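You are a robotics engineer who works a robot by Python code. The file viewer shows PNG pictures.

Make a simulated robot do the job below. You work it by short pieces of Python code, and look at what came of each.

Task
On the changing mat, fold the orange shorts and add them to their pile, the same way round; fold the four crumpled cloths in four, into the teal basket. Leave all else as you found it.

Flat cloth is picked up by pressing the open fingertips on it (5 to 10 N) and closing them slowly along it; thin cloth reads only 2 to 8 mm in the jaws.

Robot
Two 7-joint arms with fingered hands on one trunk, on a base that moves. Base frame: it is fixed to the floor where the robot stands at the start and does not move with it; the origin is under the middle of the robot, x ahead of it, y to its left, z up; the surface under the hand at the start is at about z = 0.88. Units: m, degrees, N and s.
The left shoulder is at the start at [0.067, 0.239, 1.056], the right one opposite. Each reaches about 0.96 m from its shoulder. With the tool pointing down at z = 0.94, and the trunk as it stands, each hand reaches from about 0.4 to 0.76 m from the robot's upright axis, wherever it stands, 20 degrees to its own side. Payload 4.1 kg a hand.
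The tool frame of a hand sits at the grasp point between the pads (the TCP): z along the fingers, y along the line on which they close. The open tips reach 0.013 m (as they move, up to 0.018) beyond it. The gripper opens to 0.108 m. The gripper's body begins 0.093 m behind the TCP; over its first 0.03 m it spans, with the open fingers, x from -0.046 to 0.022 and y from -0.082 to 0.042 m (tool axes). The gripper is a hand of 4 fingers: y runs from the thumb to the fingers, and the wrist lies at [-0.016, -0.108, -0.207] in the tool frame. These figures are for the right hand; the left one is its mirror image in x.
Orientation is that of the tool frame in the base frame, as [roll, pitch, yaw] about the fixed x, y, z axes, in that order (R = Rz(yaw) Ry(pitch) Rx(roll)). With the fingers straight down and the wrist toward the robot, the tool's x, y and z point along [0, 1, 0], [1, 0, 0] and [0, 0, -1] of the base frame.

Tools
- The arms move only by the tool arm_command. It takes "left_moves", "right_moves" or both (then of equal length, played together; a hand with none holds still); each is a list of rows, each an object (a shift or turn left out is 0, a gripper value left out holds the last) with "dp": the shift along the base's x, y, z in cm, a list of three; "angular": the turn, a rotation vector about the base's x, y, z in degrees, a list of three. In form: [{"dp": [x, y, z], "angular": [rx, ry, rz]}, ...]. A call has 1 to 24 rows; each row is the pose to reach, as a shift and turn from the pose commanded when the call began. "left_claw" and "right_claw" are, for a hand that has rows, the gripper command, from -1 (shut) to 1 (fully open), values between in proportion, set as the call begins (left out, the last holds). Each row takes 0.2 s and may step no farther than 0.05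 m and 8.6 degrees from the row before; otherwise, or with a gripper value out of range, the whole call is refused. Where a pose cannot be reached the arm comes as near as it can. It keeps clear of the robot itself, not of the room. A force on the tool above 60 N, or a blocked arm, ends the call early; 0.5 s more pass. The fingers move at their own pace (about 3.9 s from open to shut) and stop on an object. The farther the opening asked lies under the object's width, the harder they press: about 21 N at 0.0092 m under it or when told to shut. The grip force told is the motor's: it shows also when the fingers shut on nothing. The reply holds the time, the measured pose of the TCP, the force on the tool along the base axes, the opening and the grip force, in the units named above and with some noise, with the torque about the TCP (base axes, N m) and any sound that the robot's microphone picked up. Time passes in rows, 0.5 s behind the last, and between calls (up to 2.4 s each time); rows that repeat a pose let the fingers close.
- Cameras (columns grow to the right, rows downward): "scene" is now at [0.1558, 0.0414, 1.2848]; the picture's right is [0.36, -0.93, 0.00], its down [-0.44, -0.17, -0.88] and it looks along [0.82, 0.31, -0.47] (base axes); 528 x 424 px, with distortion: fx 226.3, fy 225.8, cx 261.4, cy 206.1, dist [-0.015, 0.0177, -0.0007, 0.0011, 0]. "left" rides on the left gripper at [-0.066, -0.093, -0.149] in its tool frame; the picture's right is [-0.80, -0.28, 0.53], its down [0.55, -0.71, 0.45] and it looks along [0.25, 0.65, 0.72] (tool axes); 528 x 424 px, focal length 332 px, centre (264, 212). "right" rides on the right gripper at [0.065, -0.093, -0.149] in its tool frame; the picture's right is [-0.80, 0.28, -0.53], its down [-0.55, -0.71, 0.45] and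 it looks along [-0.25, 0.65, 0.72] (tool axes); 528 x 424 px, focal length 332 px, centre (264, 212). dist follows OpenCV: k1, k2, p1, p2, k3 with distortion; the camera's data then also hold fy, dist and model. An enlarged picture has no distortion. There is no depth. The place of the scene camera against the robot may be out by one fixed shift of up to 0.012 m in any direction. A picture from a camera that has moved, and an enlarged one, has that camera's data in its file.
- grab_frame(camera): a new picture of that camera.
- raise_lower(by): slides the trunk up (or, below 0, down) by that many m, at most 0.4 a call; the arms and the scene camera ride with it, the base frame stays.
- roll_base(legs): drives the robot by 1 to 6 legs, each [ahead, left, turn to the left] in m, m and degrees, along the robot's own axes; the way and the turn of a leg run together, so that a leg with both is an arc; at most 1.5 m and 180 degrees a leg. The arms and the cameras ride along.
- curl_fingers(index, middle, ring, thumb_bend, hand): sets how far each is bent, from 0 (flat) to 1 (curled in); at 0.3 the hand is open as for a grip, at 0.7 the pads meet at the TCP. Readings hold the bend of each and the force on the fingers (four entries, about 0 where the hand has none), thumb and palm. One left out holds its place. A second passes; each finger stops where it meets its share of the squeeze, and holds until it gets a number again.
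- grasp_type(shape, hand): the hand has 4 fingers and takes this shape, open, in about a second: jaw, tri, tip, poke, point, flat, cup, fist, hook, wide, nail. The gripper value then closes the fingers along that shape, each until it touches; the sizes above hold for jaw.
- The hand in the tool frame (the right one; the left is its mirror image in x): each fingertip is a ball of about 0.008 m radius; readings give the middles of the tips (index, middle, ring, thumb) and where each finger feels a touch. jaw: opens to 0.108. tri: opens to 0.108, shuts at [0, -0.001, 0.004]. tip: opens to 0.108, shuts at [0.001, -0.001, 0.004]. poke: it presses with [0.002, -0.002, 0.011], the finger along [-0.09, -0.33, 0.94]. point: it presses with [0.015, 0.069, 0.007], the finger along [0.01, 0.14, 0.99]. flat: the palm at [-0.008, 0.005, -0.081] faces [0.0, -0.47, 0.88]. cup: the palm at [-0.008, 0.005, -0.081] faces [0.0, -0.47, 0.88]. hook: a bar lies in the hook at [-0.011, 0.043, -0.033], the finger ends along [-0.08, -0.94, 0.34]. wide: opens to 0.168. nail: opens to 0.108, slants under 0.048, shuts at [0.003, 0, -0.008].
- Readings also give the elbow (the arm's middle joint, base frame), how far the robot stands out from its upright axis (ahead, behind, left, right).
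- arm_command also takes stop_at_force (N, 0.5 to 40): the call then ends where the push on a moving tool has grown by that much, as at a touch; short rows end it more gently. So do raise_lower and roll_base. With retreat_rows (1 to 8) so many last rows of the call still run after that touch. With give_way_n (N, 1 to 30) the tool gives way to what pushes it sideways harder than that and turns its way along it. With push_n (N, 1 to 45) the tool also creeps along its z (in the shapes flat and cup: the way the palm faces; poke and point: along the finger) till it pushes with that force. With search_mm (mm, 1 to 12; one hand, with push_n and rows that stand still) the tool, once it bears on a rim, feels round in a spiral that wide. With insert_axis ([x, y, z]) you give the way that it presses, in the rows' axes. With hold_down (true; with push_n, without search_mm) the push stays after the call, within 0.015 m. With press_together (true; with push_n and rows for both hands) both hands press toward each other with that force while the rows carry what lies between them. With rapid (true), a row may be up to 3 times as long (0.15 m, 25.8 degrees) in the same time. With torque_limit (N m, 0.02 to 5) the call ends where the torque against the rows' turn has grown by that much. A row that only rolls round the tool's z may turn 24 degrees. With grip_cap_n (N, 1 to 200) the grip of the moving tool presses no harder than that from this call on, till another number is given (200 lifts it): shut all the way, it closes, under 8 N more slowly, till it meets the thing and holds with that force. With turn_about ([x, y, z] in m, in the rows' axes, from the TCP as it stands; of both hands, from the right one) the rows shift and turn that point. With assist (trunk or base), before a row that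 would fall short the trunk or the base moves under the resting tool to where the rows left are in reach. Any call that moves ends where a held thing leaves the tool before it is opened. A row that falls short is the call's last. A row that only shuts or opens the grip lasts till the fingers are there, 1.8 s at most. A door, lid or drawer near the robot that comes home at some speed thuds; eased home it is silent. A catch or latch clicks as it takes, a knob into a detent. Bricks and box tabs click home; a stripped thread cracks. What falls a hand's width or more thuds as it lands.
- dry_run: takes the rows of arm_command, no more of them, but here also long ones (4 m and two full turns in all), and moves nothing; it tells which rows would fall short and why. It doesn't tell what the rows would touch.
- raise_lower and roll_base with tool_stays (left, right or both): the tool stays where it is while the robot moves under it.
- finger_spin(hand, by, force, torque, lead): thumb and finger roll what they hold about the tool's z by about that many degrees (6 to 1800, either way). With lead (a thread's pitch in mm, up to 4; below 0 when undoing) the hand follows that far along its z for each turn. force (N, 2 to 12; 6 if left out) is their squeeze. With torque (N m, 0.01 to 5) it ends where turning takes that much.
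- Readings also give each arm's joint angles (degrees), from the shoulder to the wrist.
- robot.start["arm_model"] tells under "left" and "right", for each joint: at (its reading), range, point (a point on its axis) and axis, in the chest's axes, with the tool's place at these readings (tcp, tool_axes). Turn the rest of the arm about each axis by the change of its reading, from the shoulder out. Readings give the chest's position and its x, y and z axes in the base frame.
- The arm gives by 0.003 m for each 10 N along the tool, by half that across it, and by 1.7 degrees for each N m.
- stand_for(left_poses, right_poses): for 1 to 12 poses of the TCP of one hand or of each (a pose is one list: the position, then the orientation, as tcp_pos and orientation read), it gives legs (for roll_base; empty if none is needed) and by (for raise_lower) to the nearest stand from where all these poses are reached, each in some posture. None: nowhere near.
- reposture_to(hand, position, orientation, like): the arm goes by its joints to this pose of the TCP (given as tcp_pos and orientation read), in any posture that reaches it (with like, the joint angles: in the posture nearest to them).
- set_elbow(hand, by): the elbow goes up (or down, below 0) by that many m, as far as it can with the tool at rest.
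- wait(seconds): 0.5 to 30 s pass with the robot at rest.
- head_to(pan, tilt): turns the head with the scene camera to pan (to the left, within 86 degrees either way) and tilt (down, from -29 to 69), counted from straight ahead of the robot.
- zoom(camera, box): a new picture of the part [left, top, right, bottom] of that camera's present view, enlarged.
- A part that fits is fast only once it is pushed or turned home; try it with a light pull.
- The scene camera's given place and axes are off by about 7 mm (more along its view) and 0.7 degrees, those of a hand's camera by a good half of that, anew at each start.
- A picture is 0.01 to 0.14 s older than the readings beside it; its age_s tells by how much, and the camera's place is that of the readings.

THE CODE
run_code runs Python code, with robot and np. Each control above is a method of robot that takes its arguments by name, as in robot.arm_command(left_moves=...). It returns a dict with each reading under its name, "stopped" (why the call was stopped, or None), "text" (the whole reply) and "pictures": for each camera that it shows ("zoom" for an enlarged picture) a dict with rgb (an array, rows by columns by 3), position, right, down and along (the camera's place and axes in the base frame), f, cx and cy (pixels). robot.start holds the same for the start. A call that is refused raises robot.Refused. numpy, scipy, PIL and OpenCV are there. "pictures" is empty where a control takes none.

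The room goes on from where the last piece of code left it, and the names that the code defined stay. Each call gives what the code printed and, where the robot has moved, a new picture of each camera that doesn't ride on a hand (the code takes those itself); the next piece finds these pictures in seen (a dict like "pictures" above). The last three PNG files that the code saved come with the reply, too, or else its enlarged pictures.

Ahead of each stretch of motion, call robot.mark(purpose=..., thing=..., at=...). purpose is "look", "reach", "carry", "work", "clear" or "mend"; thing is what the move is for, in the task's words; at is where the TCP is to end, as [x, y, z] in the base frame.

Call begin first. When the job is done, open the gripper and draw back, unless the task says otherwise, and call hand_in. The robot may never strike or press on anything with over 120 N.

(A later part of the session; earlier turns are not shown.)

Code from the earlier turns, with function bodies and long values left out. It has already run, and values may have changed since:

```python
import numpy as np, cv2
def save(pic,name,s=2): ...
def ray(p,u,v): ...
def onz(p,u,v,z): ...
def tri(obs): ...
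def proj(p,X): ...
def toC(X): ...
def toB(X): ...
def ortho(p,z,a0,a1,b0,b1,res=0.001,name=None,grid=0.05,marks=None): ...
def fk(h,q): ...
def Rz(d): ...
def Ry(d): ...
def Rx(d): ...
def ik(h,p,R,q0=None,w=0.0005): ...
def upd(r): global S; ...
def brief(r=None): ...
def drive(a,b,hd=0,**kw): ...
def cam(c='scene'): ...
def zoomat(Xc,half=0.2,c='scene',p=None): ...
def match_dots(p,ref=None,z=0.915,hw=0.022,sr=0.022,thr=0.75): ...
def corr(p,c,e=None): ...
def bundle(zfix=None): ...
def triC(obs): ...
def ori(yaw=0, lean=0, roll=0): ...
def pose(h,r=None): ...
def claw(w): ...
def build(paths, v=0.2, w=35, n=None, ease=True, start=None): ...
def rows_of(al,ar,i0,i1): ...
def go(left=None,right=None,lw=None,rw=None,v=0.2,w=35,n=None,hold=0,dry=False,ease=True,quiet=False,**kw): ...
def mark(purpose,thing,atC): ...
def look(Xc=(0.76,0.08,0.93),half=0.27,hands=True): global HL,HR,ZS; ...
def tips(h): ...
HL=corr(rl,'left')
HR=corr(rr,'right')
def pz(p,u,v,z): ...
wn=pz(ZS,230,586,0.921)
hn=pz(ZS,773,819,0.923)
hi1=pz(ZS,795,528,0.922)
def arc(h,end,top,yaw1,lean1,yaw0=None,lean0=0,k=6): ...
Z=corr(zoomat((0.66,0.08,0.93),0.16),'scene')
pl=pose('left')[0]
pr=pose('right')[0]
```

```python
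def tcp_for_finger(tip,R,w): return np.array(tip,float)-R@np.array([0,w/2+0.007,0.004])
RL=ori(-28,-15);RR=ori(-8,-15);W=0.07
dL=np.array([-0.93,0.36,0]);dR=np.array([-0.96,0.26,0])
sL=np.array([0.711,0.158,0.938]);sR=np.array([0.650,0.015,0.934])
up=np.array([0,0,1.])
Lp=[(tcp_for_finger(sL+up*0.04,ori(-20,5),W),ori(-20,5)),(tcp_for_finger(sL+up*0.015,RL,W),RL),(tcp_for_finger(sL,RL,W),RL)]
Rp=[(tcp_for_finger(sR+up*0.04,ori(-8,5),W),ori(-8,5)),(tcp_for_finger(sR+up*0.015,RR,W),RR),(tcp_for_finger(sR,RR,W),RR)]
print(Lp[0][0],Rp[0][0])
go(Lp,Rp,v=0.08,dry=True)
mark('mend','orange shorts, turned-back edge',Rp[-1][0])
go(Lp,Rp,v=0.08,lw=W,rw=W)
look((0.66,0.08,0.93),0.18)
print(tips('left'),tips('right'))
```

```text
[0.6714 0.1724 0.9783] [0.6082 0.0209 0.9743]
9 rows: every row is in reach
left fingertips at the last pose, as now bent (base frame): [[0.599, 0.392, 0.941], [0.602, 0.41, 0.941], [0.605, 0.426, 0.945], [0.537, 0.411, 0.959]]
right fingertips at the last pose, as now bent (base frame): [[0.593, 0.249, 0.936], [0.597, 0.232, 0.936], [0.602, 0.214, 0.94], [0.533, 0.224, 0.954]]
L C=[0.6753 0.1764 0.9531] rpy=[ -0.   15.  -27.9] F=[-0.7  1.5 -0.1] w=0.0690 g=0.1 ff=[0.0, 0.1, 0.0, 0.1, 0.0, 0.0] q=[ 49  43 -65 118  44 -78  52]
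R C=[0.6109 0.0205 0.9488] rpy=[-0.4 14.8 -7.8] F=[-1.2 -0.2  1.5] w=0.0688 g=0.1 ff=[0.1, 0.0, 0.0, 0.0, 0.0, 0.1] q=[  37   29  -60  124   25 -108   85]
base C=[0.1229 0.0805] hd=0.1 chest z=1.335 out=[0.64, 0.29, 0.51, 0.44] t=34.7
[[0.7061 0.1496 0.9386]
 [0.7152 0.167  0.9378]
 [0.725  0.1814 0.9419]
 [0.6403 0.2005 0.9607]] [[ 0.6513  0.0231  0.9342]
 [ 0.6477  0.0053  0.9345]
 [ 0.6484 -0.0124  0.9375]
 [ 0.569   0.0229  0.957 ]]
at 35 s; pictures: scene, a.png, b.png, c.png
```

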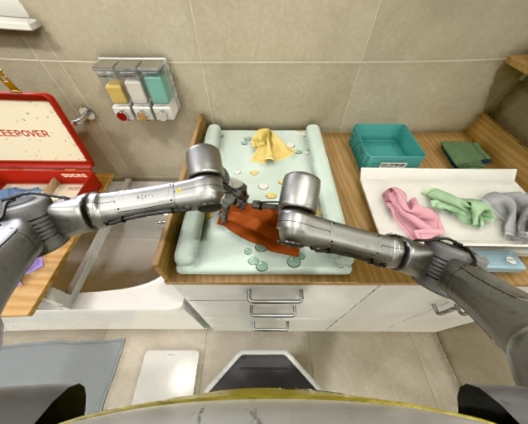

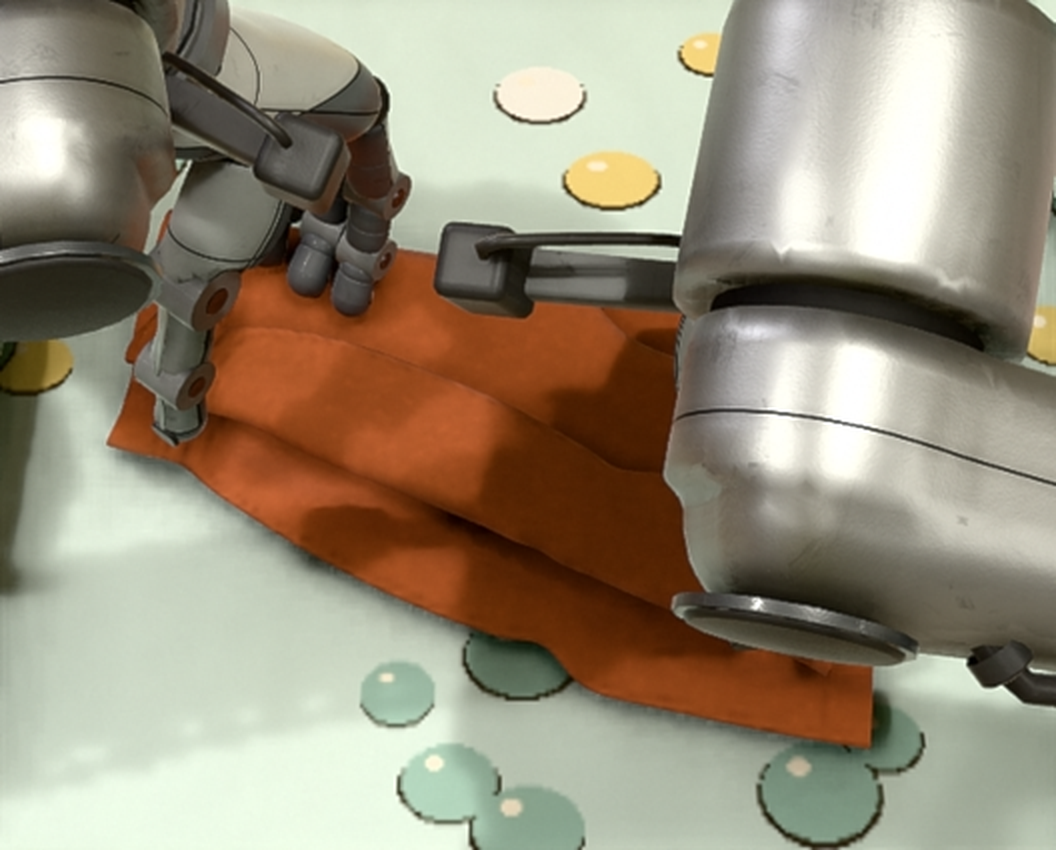

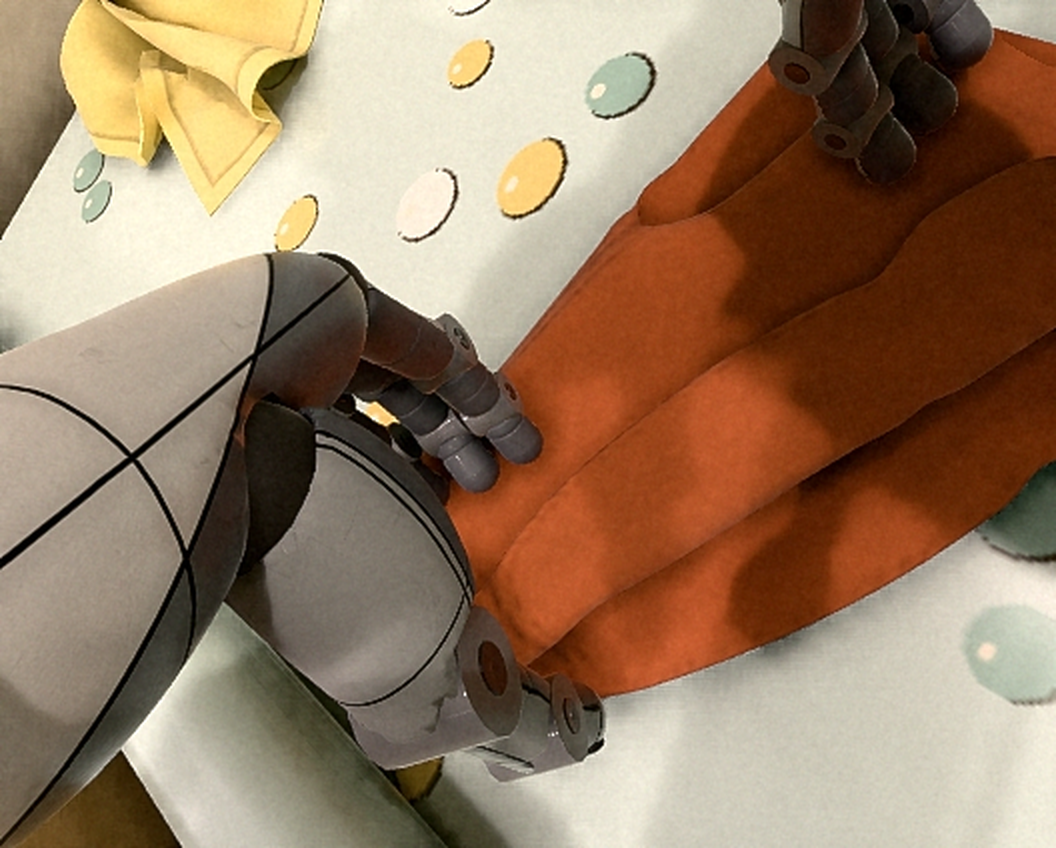

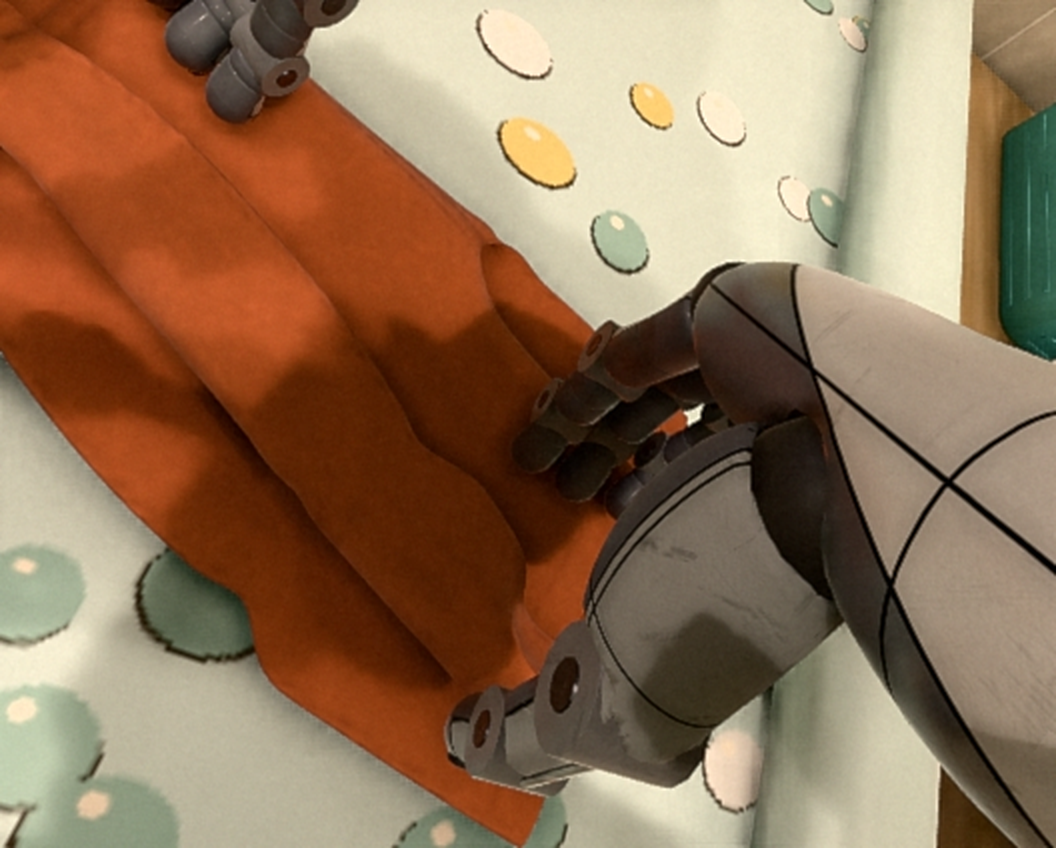

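```python
pl=pose('left')[0];pr=pose('right')[0]
mark('mend','orange shorts, turned-back edge',pr+dR*0.055)
go([(pl+dL*0.02-up*0.001,None),(pl+dL*0.05+up*0.002,None)],[(pr+dR*0.025,None),(pr+dR*0.055+up*0.002,None)],v=0.06)
look((0.66,0.08,0.93),0.18)
```

```text
L C=[0.6296 0.1946 0.9551] rpy=[  0.1  14.9 -27.9] F=[-0.6  0.7 -0.7] w=0.0690 g=0.1 ff=[0.1, 0.1, 0.0, 0.0, 0.0, 0.1] q=[ 45  47 -66 126  41 -80  56]
R C=[0.5581 0.0344 0.9511] rpy=[-0.4 14.8 -7.9] F=[-0.6  0.4  1.9] w=0.0688 g=0.0 ff=[0.1, 0.0, 0.0, 0.1, 0.1, 0.1] q=[  39   30  -69  132   26 -111   96]
base C=[0.1229 0.0805] hd=0.1 chest z=1.336 out=[0.6, 0.29, 0.54, 0.44] t=36.4
at 36 s; pictures: scene, a.png, b.png, c.png
```

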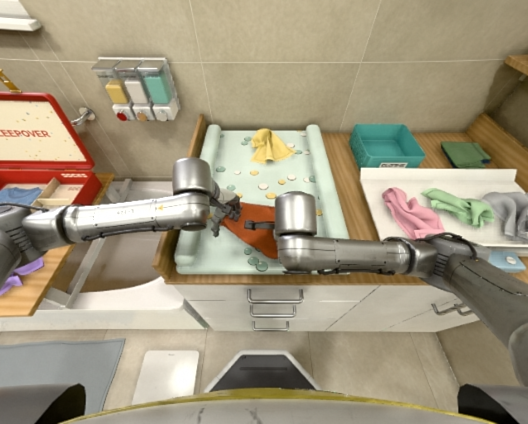

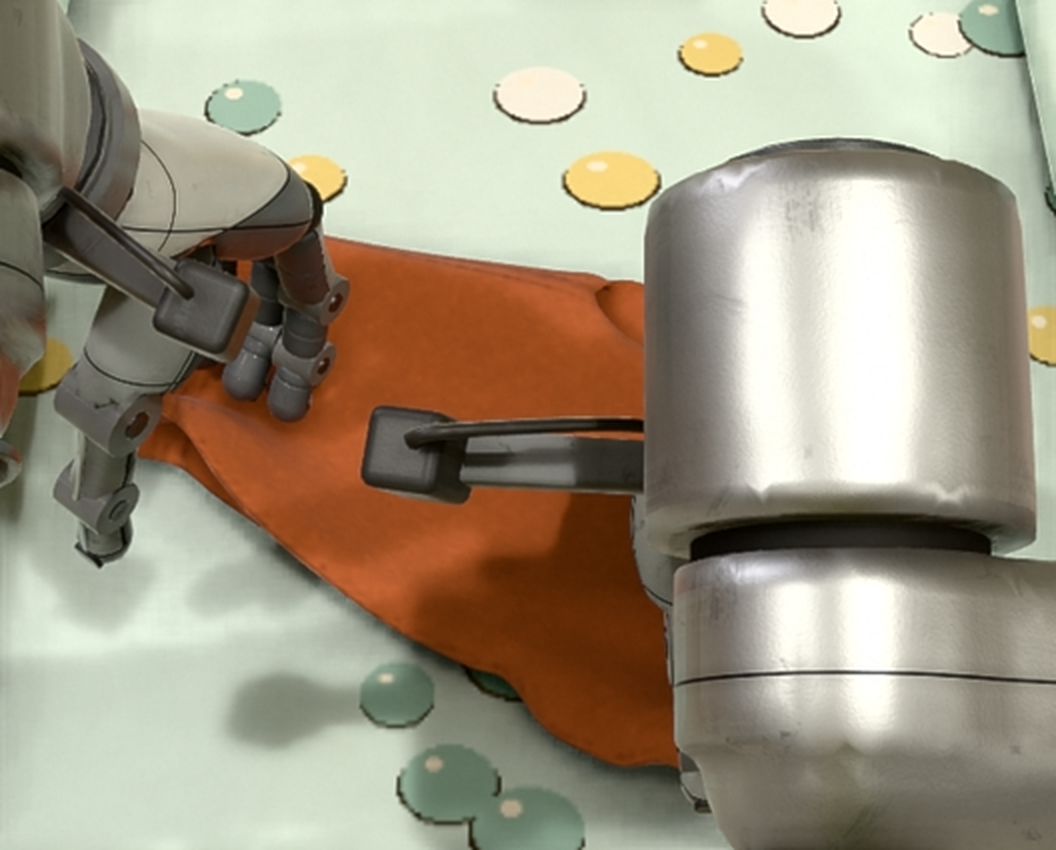

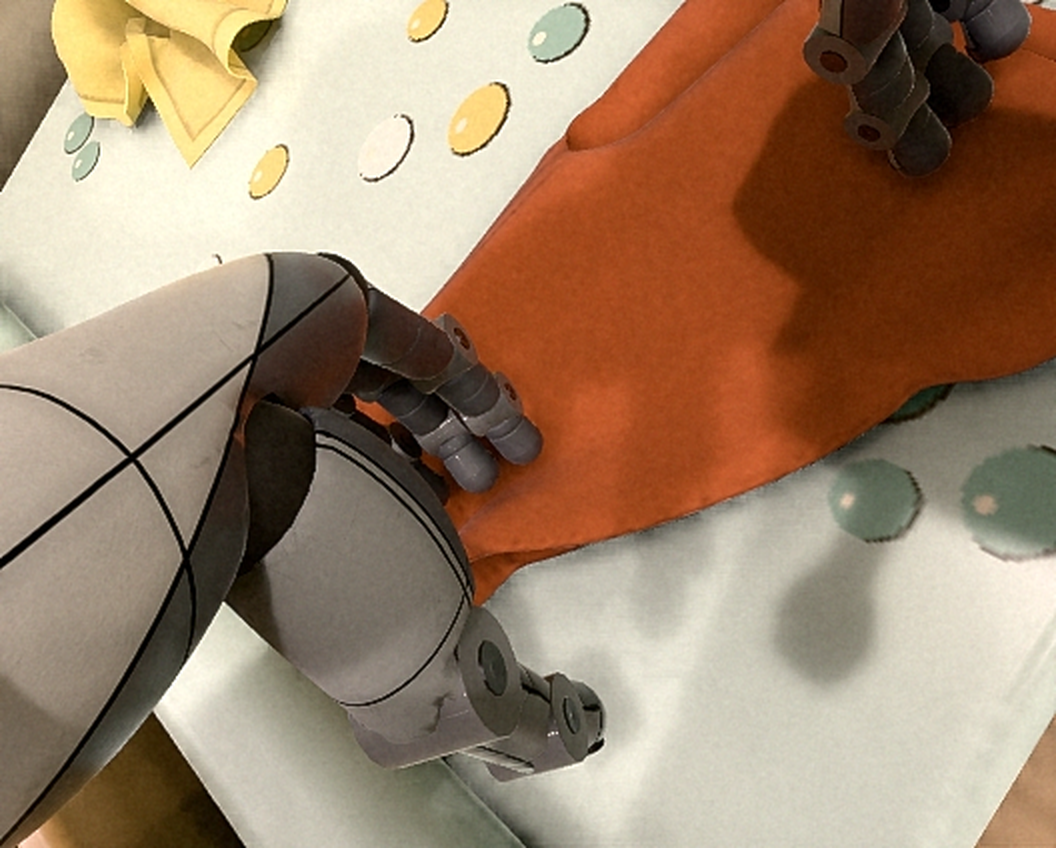

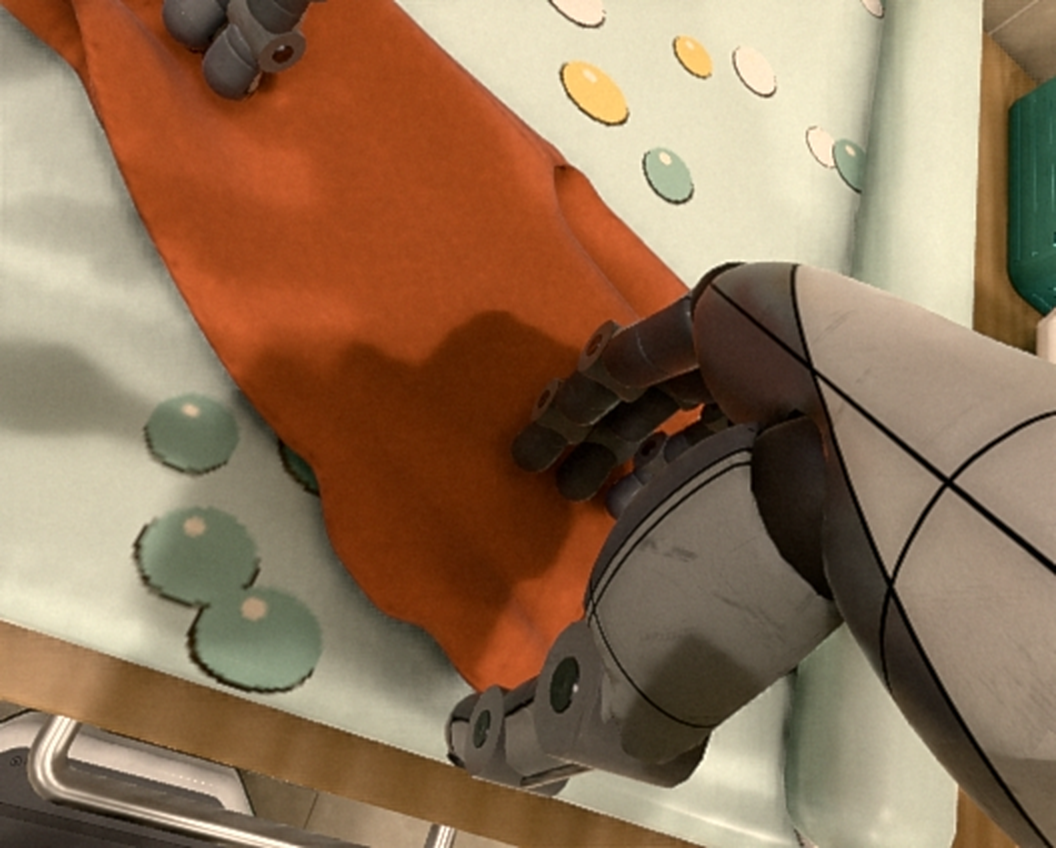

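```python
pl=pose('left')[0];pr=pose('right')[0]
mark('mend','orange shorts, waistband corner',pl+[-0.03,0.025,0.002])
Lp=[(pl+[-0.012,0.018,-0.002],None),(pl+[-0.032,0.026,0.002],None),(pl+[-0.04,0.04,0.05],None),([0.60,0.36,1.12],ori(-35,0))]
Rp=[(pr+[-0.002,0,0.012],None),(pr+[0,0,0.03],None),(pr+[0.01,-0.015,0.07],ori(10,-10)),([0.62,-0.06,1.08],ori(45,0))]
go(Lp,Rp,v=0.12,dry=True)
go(Lp,Rp,v=0.12,rw=0.05)
look((0.66,0.08,0.93),0.18)
ortho(ZS,0.925,0.50,0.80,-0.08,0.28,res=0.0004,name='b.png');
```

```text
13 rows: every row is in reach
left fingertips at the last pose, as now bent (base frame): [[0.472, 0.529, 1.116], [0.477, 0.548, 1.116], [0.482, 0.564, 1.12], [0.393, 0.564, 1.117]]
right fingertips at the last pose, as now bent (base frame): [[0.611, 0.204, 1.076], [0.628, 0.197, 1.075], [0.644, 0.191, 1.079], [0.587, 0.123, 1.077]]
L C=[0.5993 0.3598 1.1205] rpy=[ -0.   0. -35.] F=[-1.6  1.1  0.6] w=0.0691 g=0.0 ff=[0.0, 0.0, 0.0, 0.0, 0.0, 0.0] q=[  19   34    5  144   58 -112   12]
R C=[ 0.6204 -0.06    1.0805] rpy=[ 0.2  0.2 44.8] F=[-1.1  1.1  0.3] w=0.0503 g=0.0 ff=[0.1, 0.0, 0.0, 0.1, 0.0, 0.0] q=[ 51  67 -62 142  49 -61  45]
base C=[0.1229 0.0805] hd=0.1 chest z=1.335 out=[0.58, 0.29, 0.52, 0.61] t=39.7
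at 40 s; pictures: scene, a.png, c.png, b.png
```

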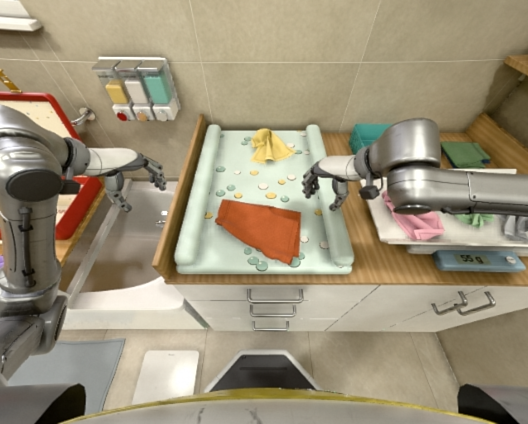

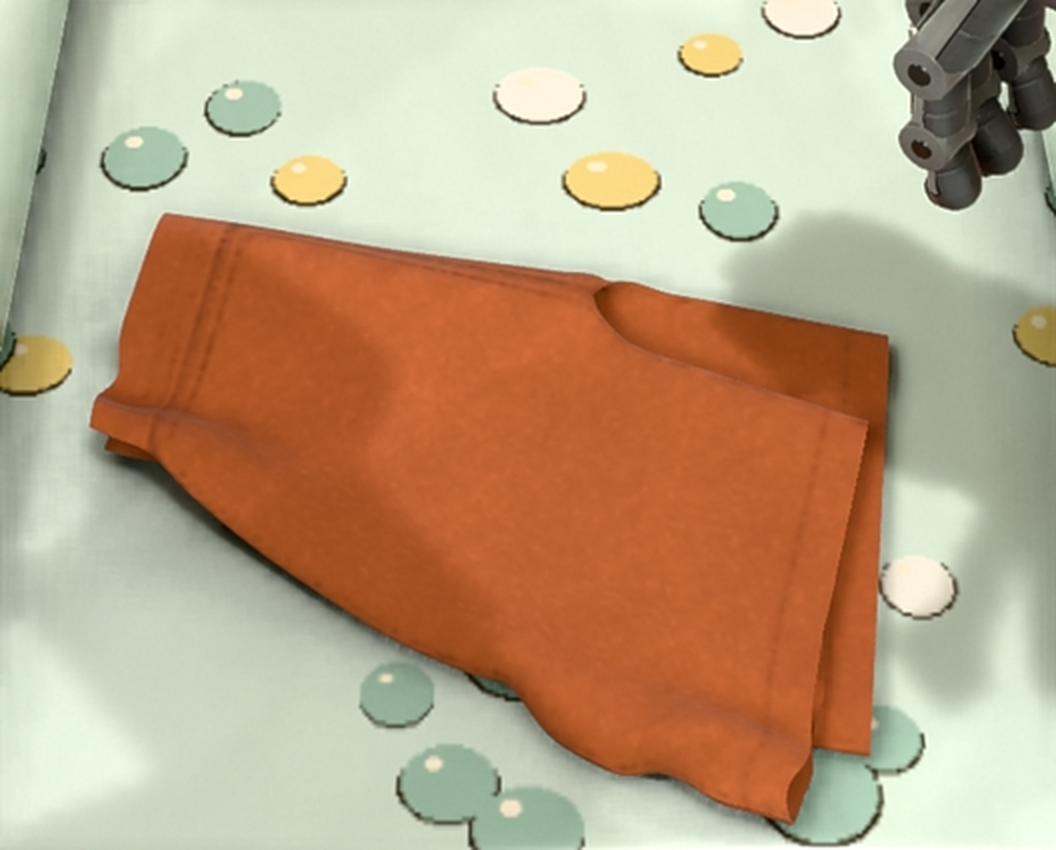

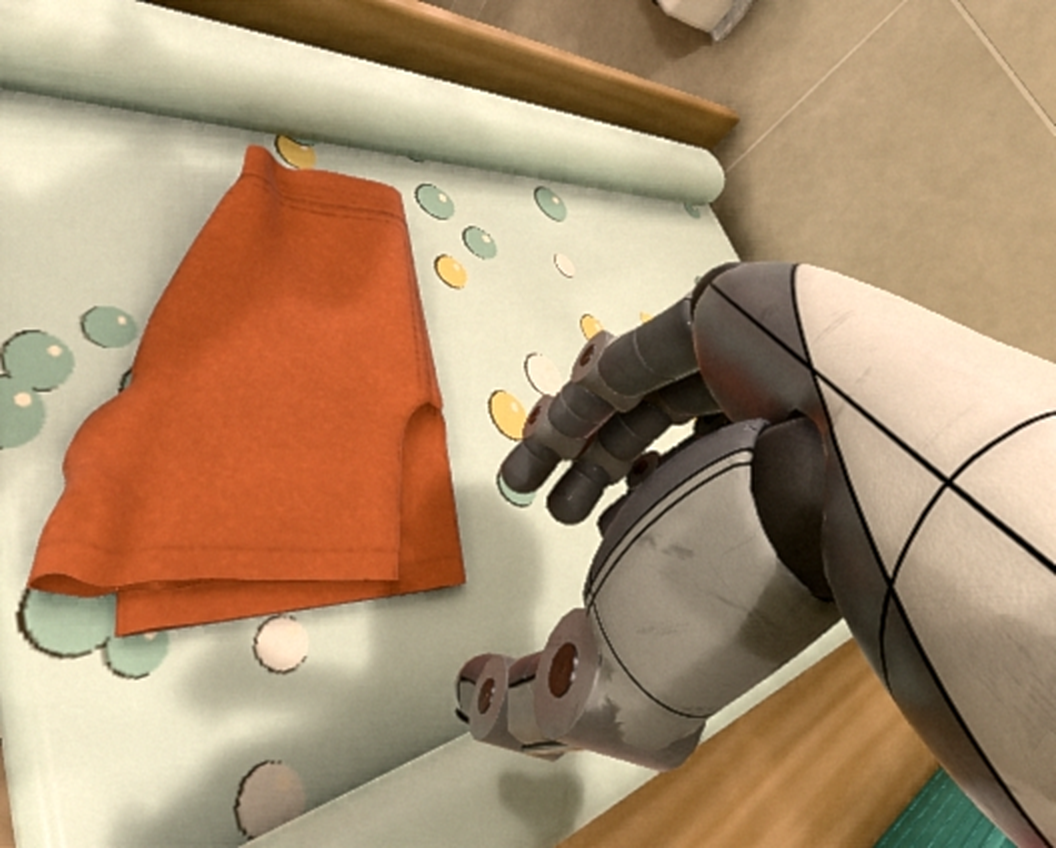

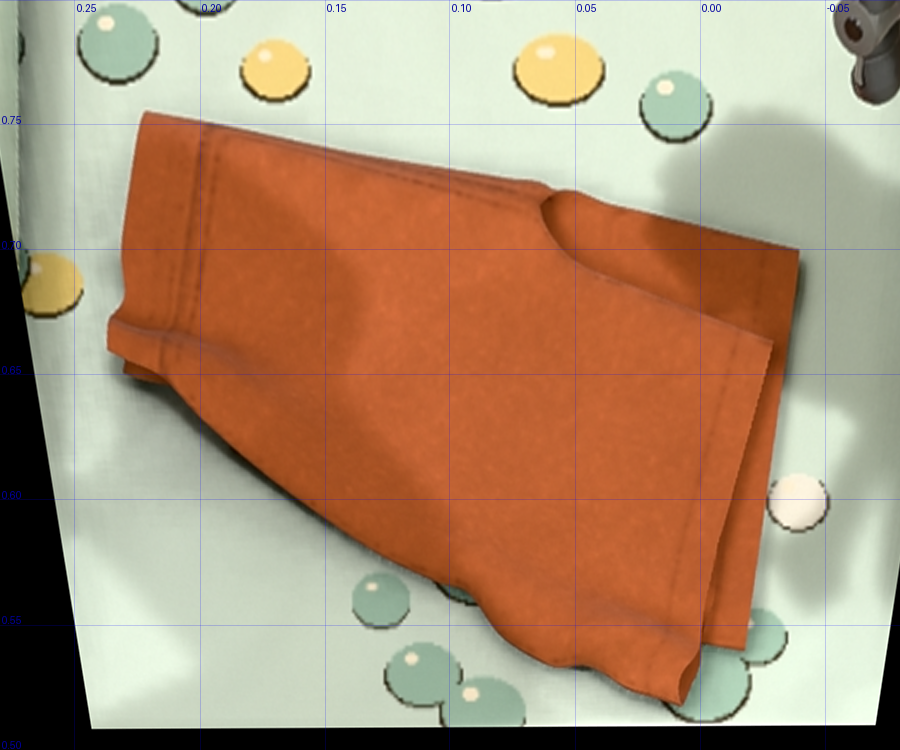

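```python
R=ori(-12);W=0.042
g=tcp_for_finger([0.703,-0.006,0.927],R,W);print(g)
mark('mend','orange shorts, upper leg',g)
go(right=[(g+[-0.005,-0.005,0.05],ori(-5)),(g+up*0.006,R)],rw=W,v=0.15)
go(right=[(pose('right')[0]-up*0.004,None)],n=1,hold=4,push_n=5)
look((0.66,0.08,0.93),0.18)
```

```text
[ 0.6756 -0.0002  0.931 ]
L C=[0.5993 0.3601 1.1202] rpy=[  0.    0.1 -35. ] F=[-1.1  0.6  0.7] w=0.0691 g=0.0 ff=[0.0, 0.0, 0.1, 0.1, 0.0, 0.1] q=[  19   34    5  144   58 -112   12]
R C=[ 0.6751 -0.      0.9362] rpy=[ -0.2   0.1 -11.8] F=[-1.9  0.8  1.4] w=0.0418 g=0.0 ff=[0.0, 0.1, 0.1, 0.1, 0.0, 0.0] q=[ 43  35 -72 118  13 -97  95]
base C=[0.1229 0.0805] hd=0.1 chest z=1.336 out=[0.62, 0.29, 0.52, 0.46] t=42.2
L C=[0.5993 0.3602 1.1201] rpy=[  0.    0.1 -35. ] F=[-1.1  0.6  0.7] w=0.0691 g=0.1 ff=[0.0, 0.0, 0.0, 0.0, 0.0, 0.0] q=[  19   34    5  144   58 -112   12]
R C=[ 0.6749 -0.0001  0.9315] rpy=[ -0.2   0.  -11.7] F=[-2.2  0.8  2.7] w=0.0418 g=0.0 ff=[0.0, 0.0, 0.0, 0.0, 0.0, 0.0] q=[ 42  34 -72 118  13 -97  95]
base C=[0.1229 0.0805] hd=0.1 chest z=1.336 out=[0.62, 0.29, 0.52, 0.46] t=43.4
at 43 s; pictures: scene, a.png, b.png, c.png
```

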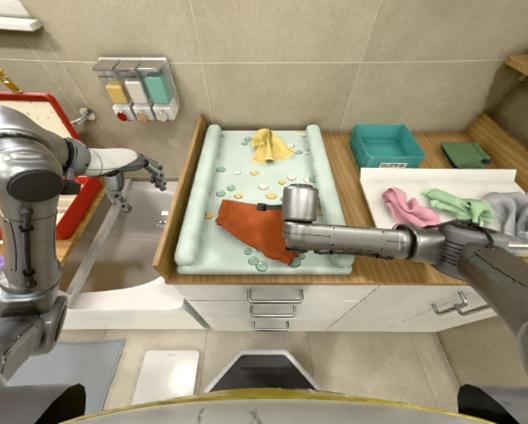

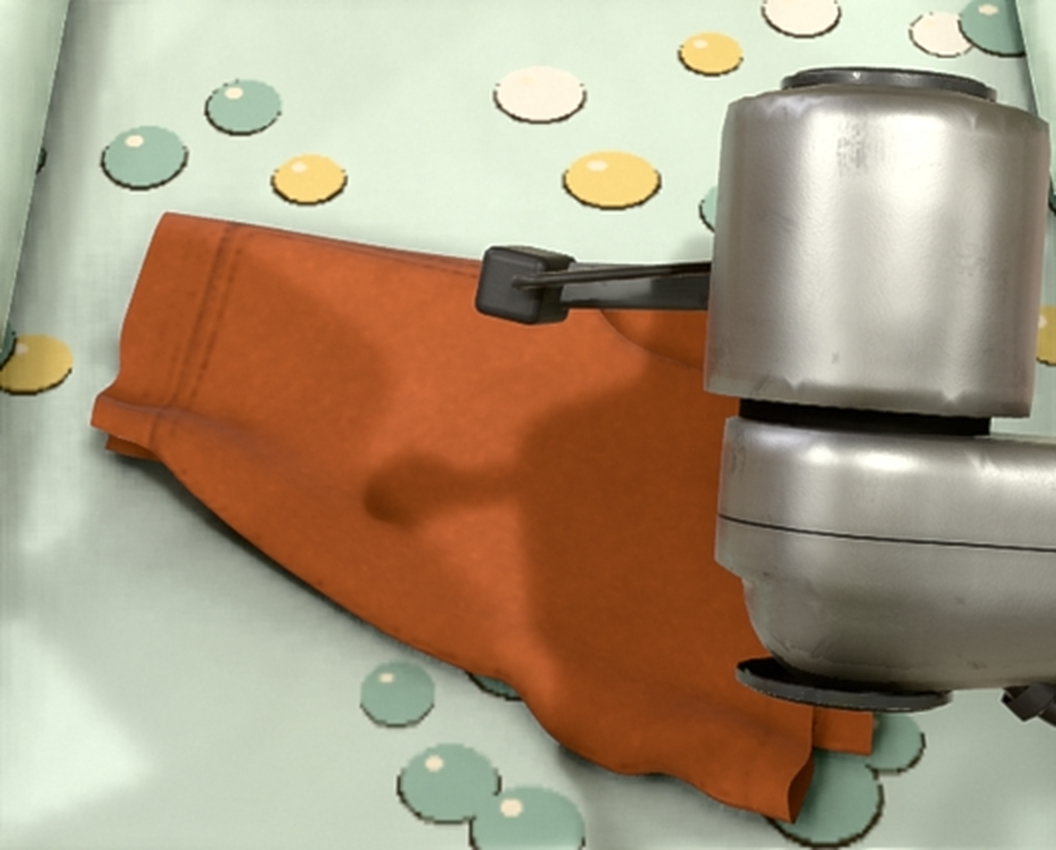

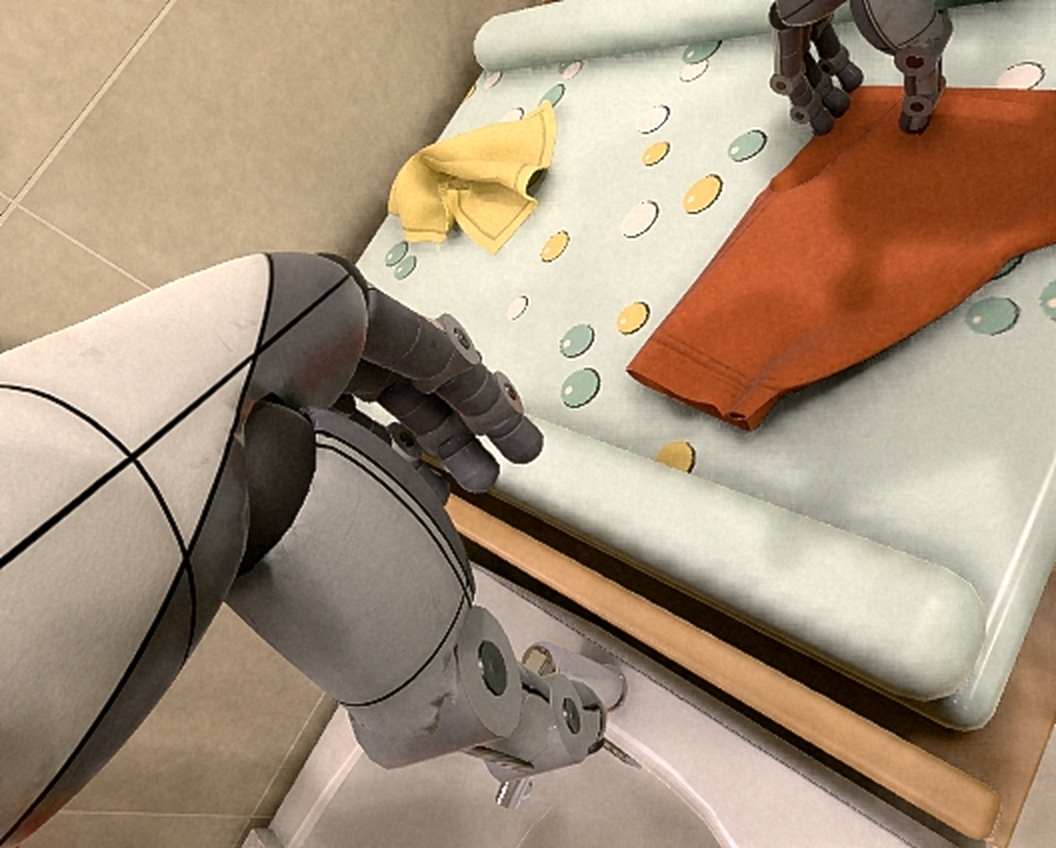

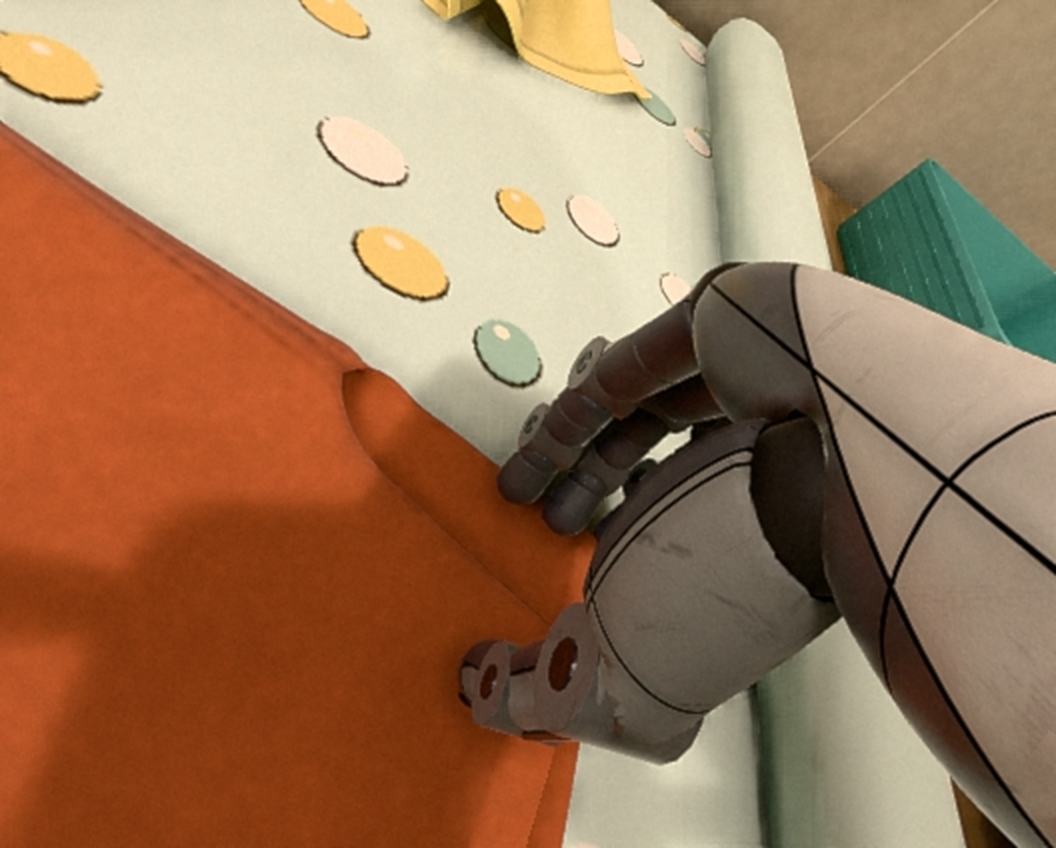

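```python
p,R=pose('right');d=R@np.array([0,0.015,0])
mark('mend','orange shorts, upper leg',p+d)
go(right=[(p+d*0.15-up*0.0025,None),(p+d-up*0.0025,None)],rw=0.012,n=6,ease=False)
look((0.66,0.08,0.93),0.18)
```

```text
L C=[0.5991 0.3603 1.1202] rpy=[ -0.   0. -35.] F=[-0.9  0.5  0.8] w=0.0691 g=0.0 ff=[0.0, 0.1, 0.0, 0.1, 0.0, 0.0] q=[  19   34    5  144   58 -112   12]
R C=[ 0.6896 -0.0026  0.9295] rpy=[ -0.1   0.1 -11.7] F=[-3.5 -0.2  6.5] w=0.0119 g=3.2 ff=[0.1, 0.0, 0.0, 0.0, 0.1, 0.1] q=[ 43  34 -71 116  14 -94  94]
base C=[0.1229 0.0805] hd=0.1 chest z=1.336 out=[0.62, 0.29, 0.52, 0.46] t=45.1
at 45 s; pictures: scene, a.png, b.png, c.png
```

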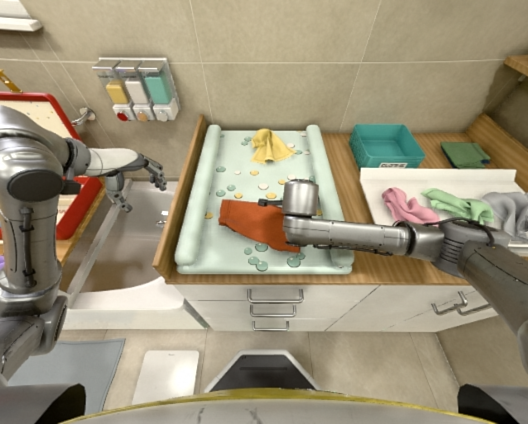

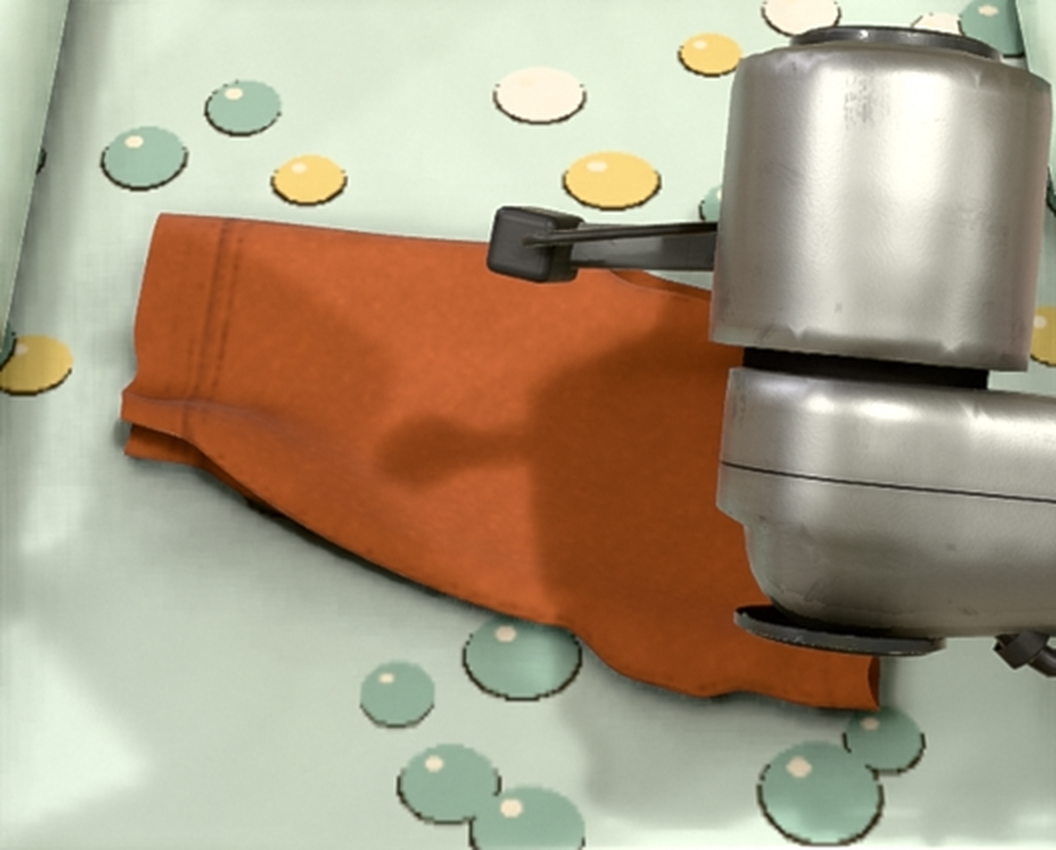

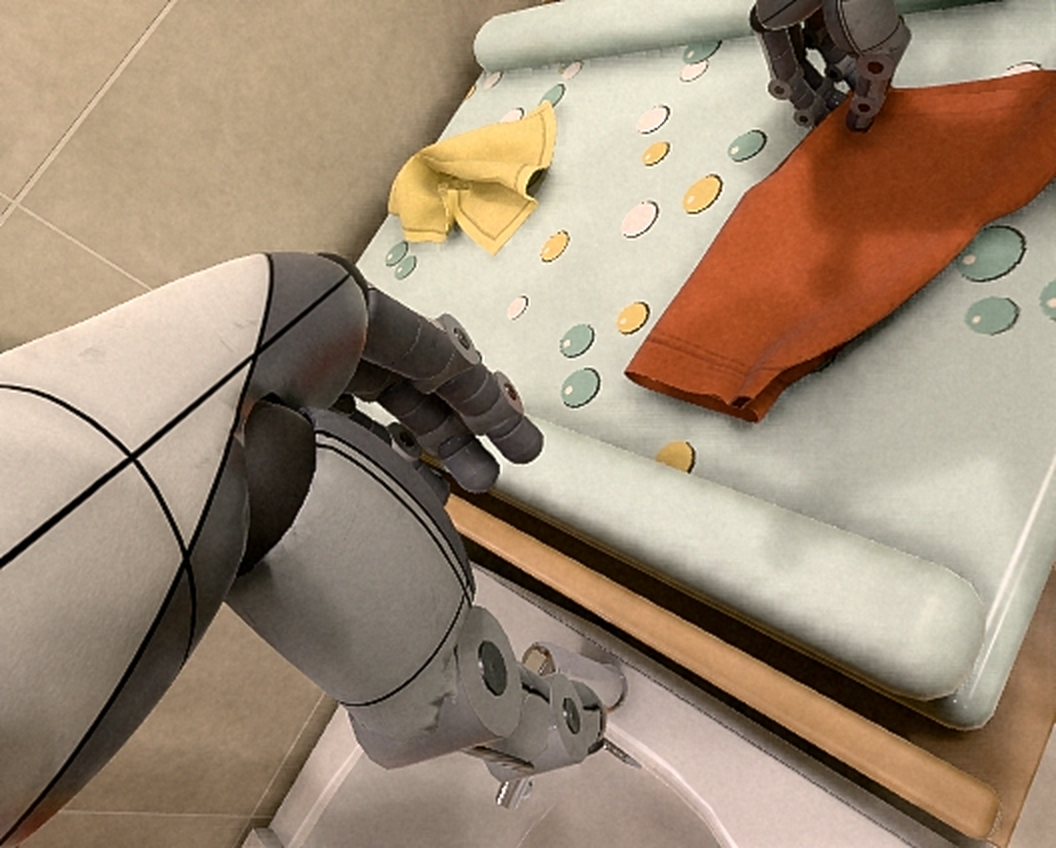

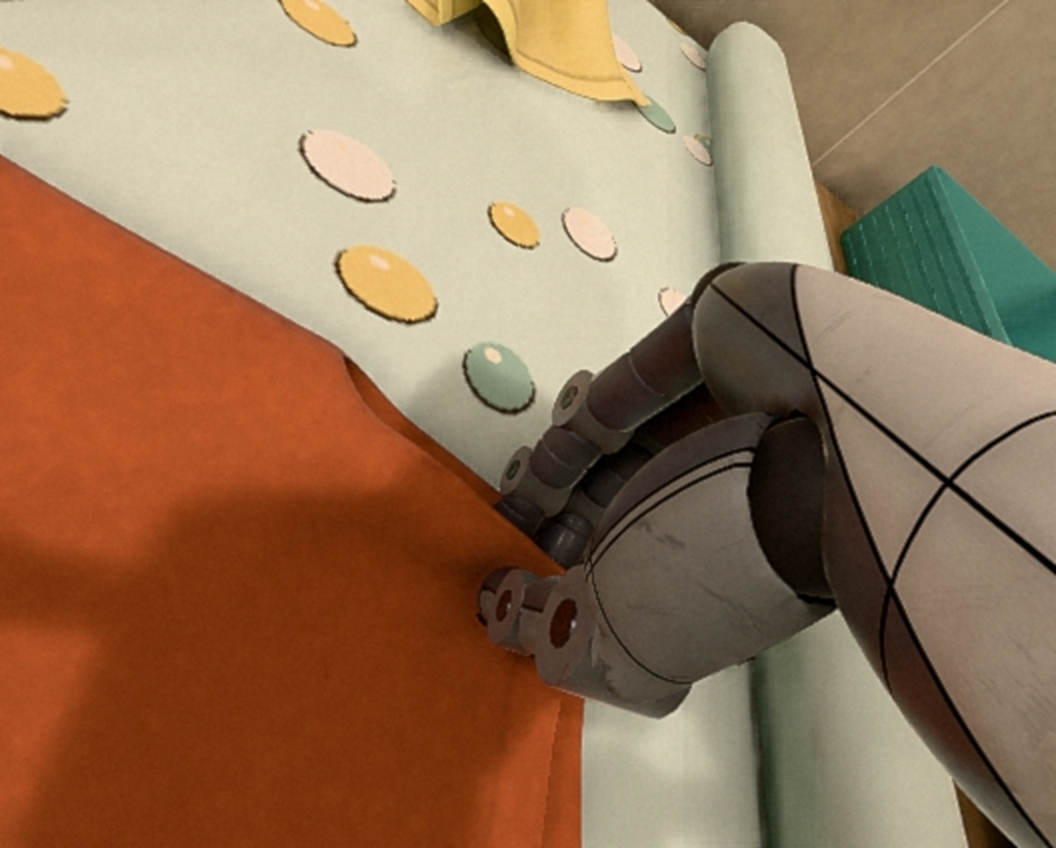

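```python
save(robot.zoom(camera='right',box=[160,165,320,400])['pictures']['zoom'],'a.png')
save(robot.zoom(camera='left',box=[365,20,475,108])['pictures']['zoom'],'b.png')
```

```text
at 45 s; pictures: a.png, b.png
```

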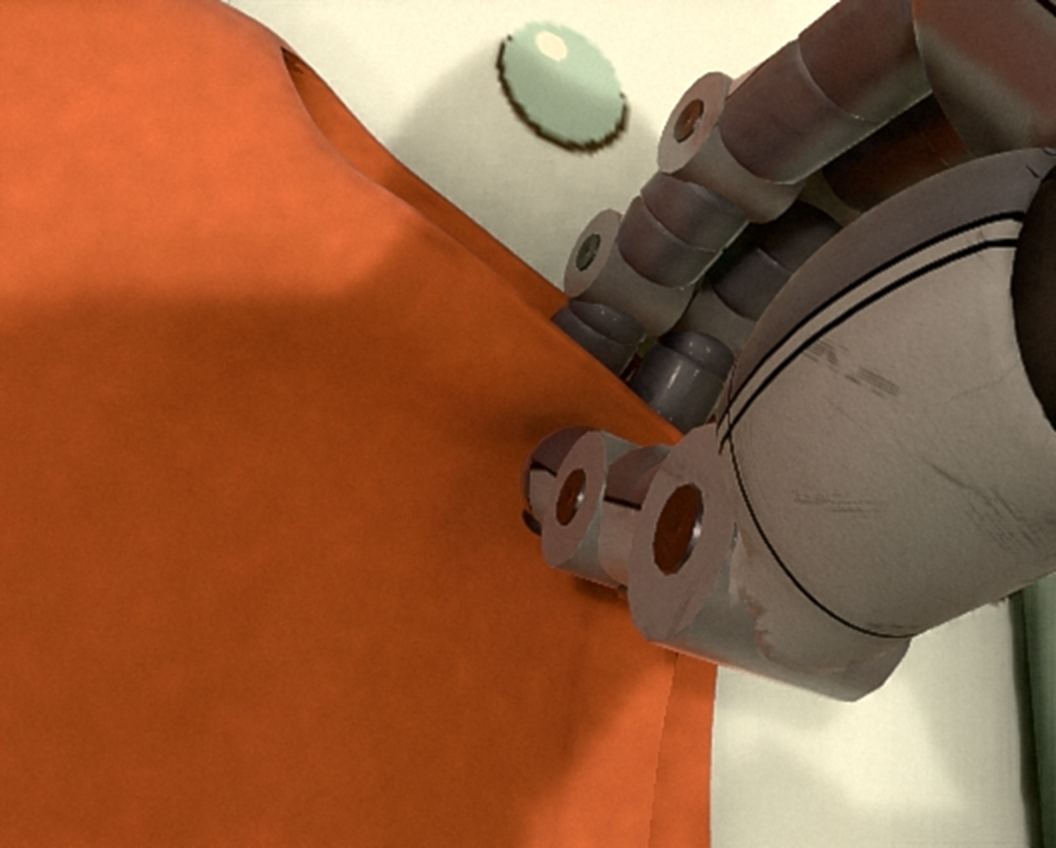

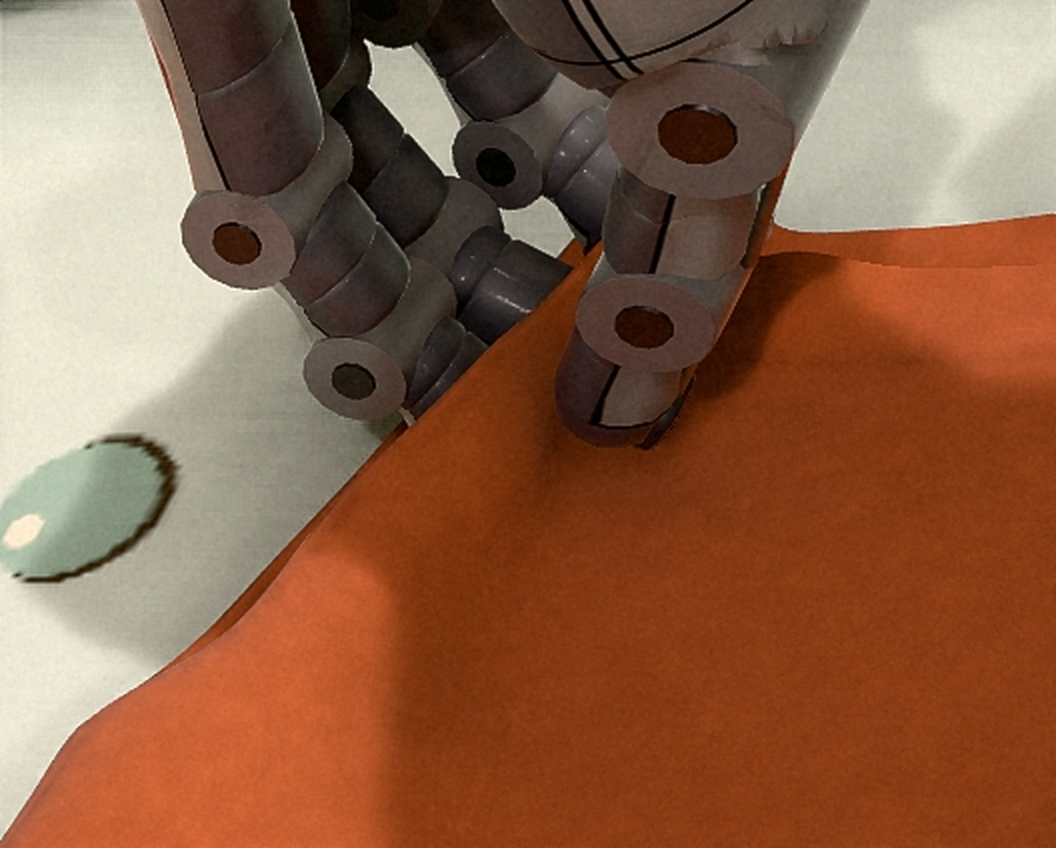

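```python
p,R=pose('right')
mark('clear','orange shorts',p+up*0.04)
go(right=[(p+up*0.01,None),(p+[0.003,0,0.04],None)],rw=0.04,v=0.06)
look((0.66,0.08,0.93),0.18)
save(robot.zoom(camera='left',box=[330,15,528,174])['pictures']['zoom'],'b.png')
```

```text
L C=[0.5994 0.3601 1.1202] rpy=[  0.    0.1 -35. ] F=[-0.9  0.5  0.9] w=0.0691 g=0.1 ff=[0.0, 0.0, 0.0, 0.0, 0.0, 0.1] q=[  19   34    5  144   58 -112   12]
R C=[ 0.693  -0.0026  0.9681] rpy=[ -0.2   0.  -11.7] F=[-1.6 -0.   0.8] w=0.0401 g=0.1 ff=[0.0, 0.0, 0.1, 0.1, 0.1, 0.0] q=[ 46  35 -68 119  18 -99  93]
base C=[0.1229 0.0805] hd=0.1 chest z=1.335 out=[0.64, 0.29, 0.52, 0.46] t=46.6
at 47 s; pictures: scene, a.png, c.png, b.png
```

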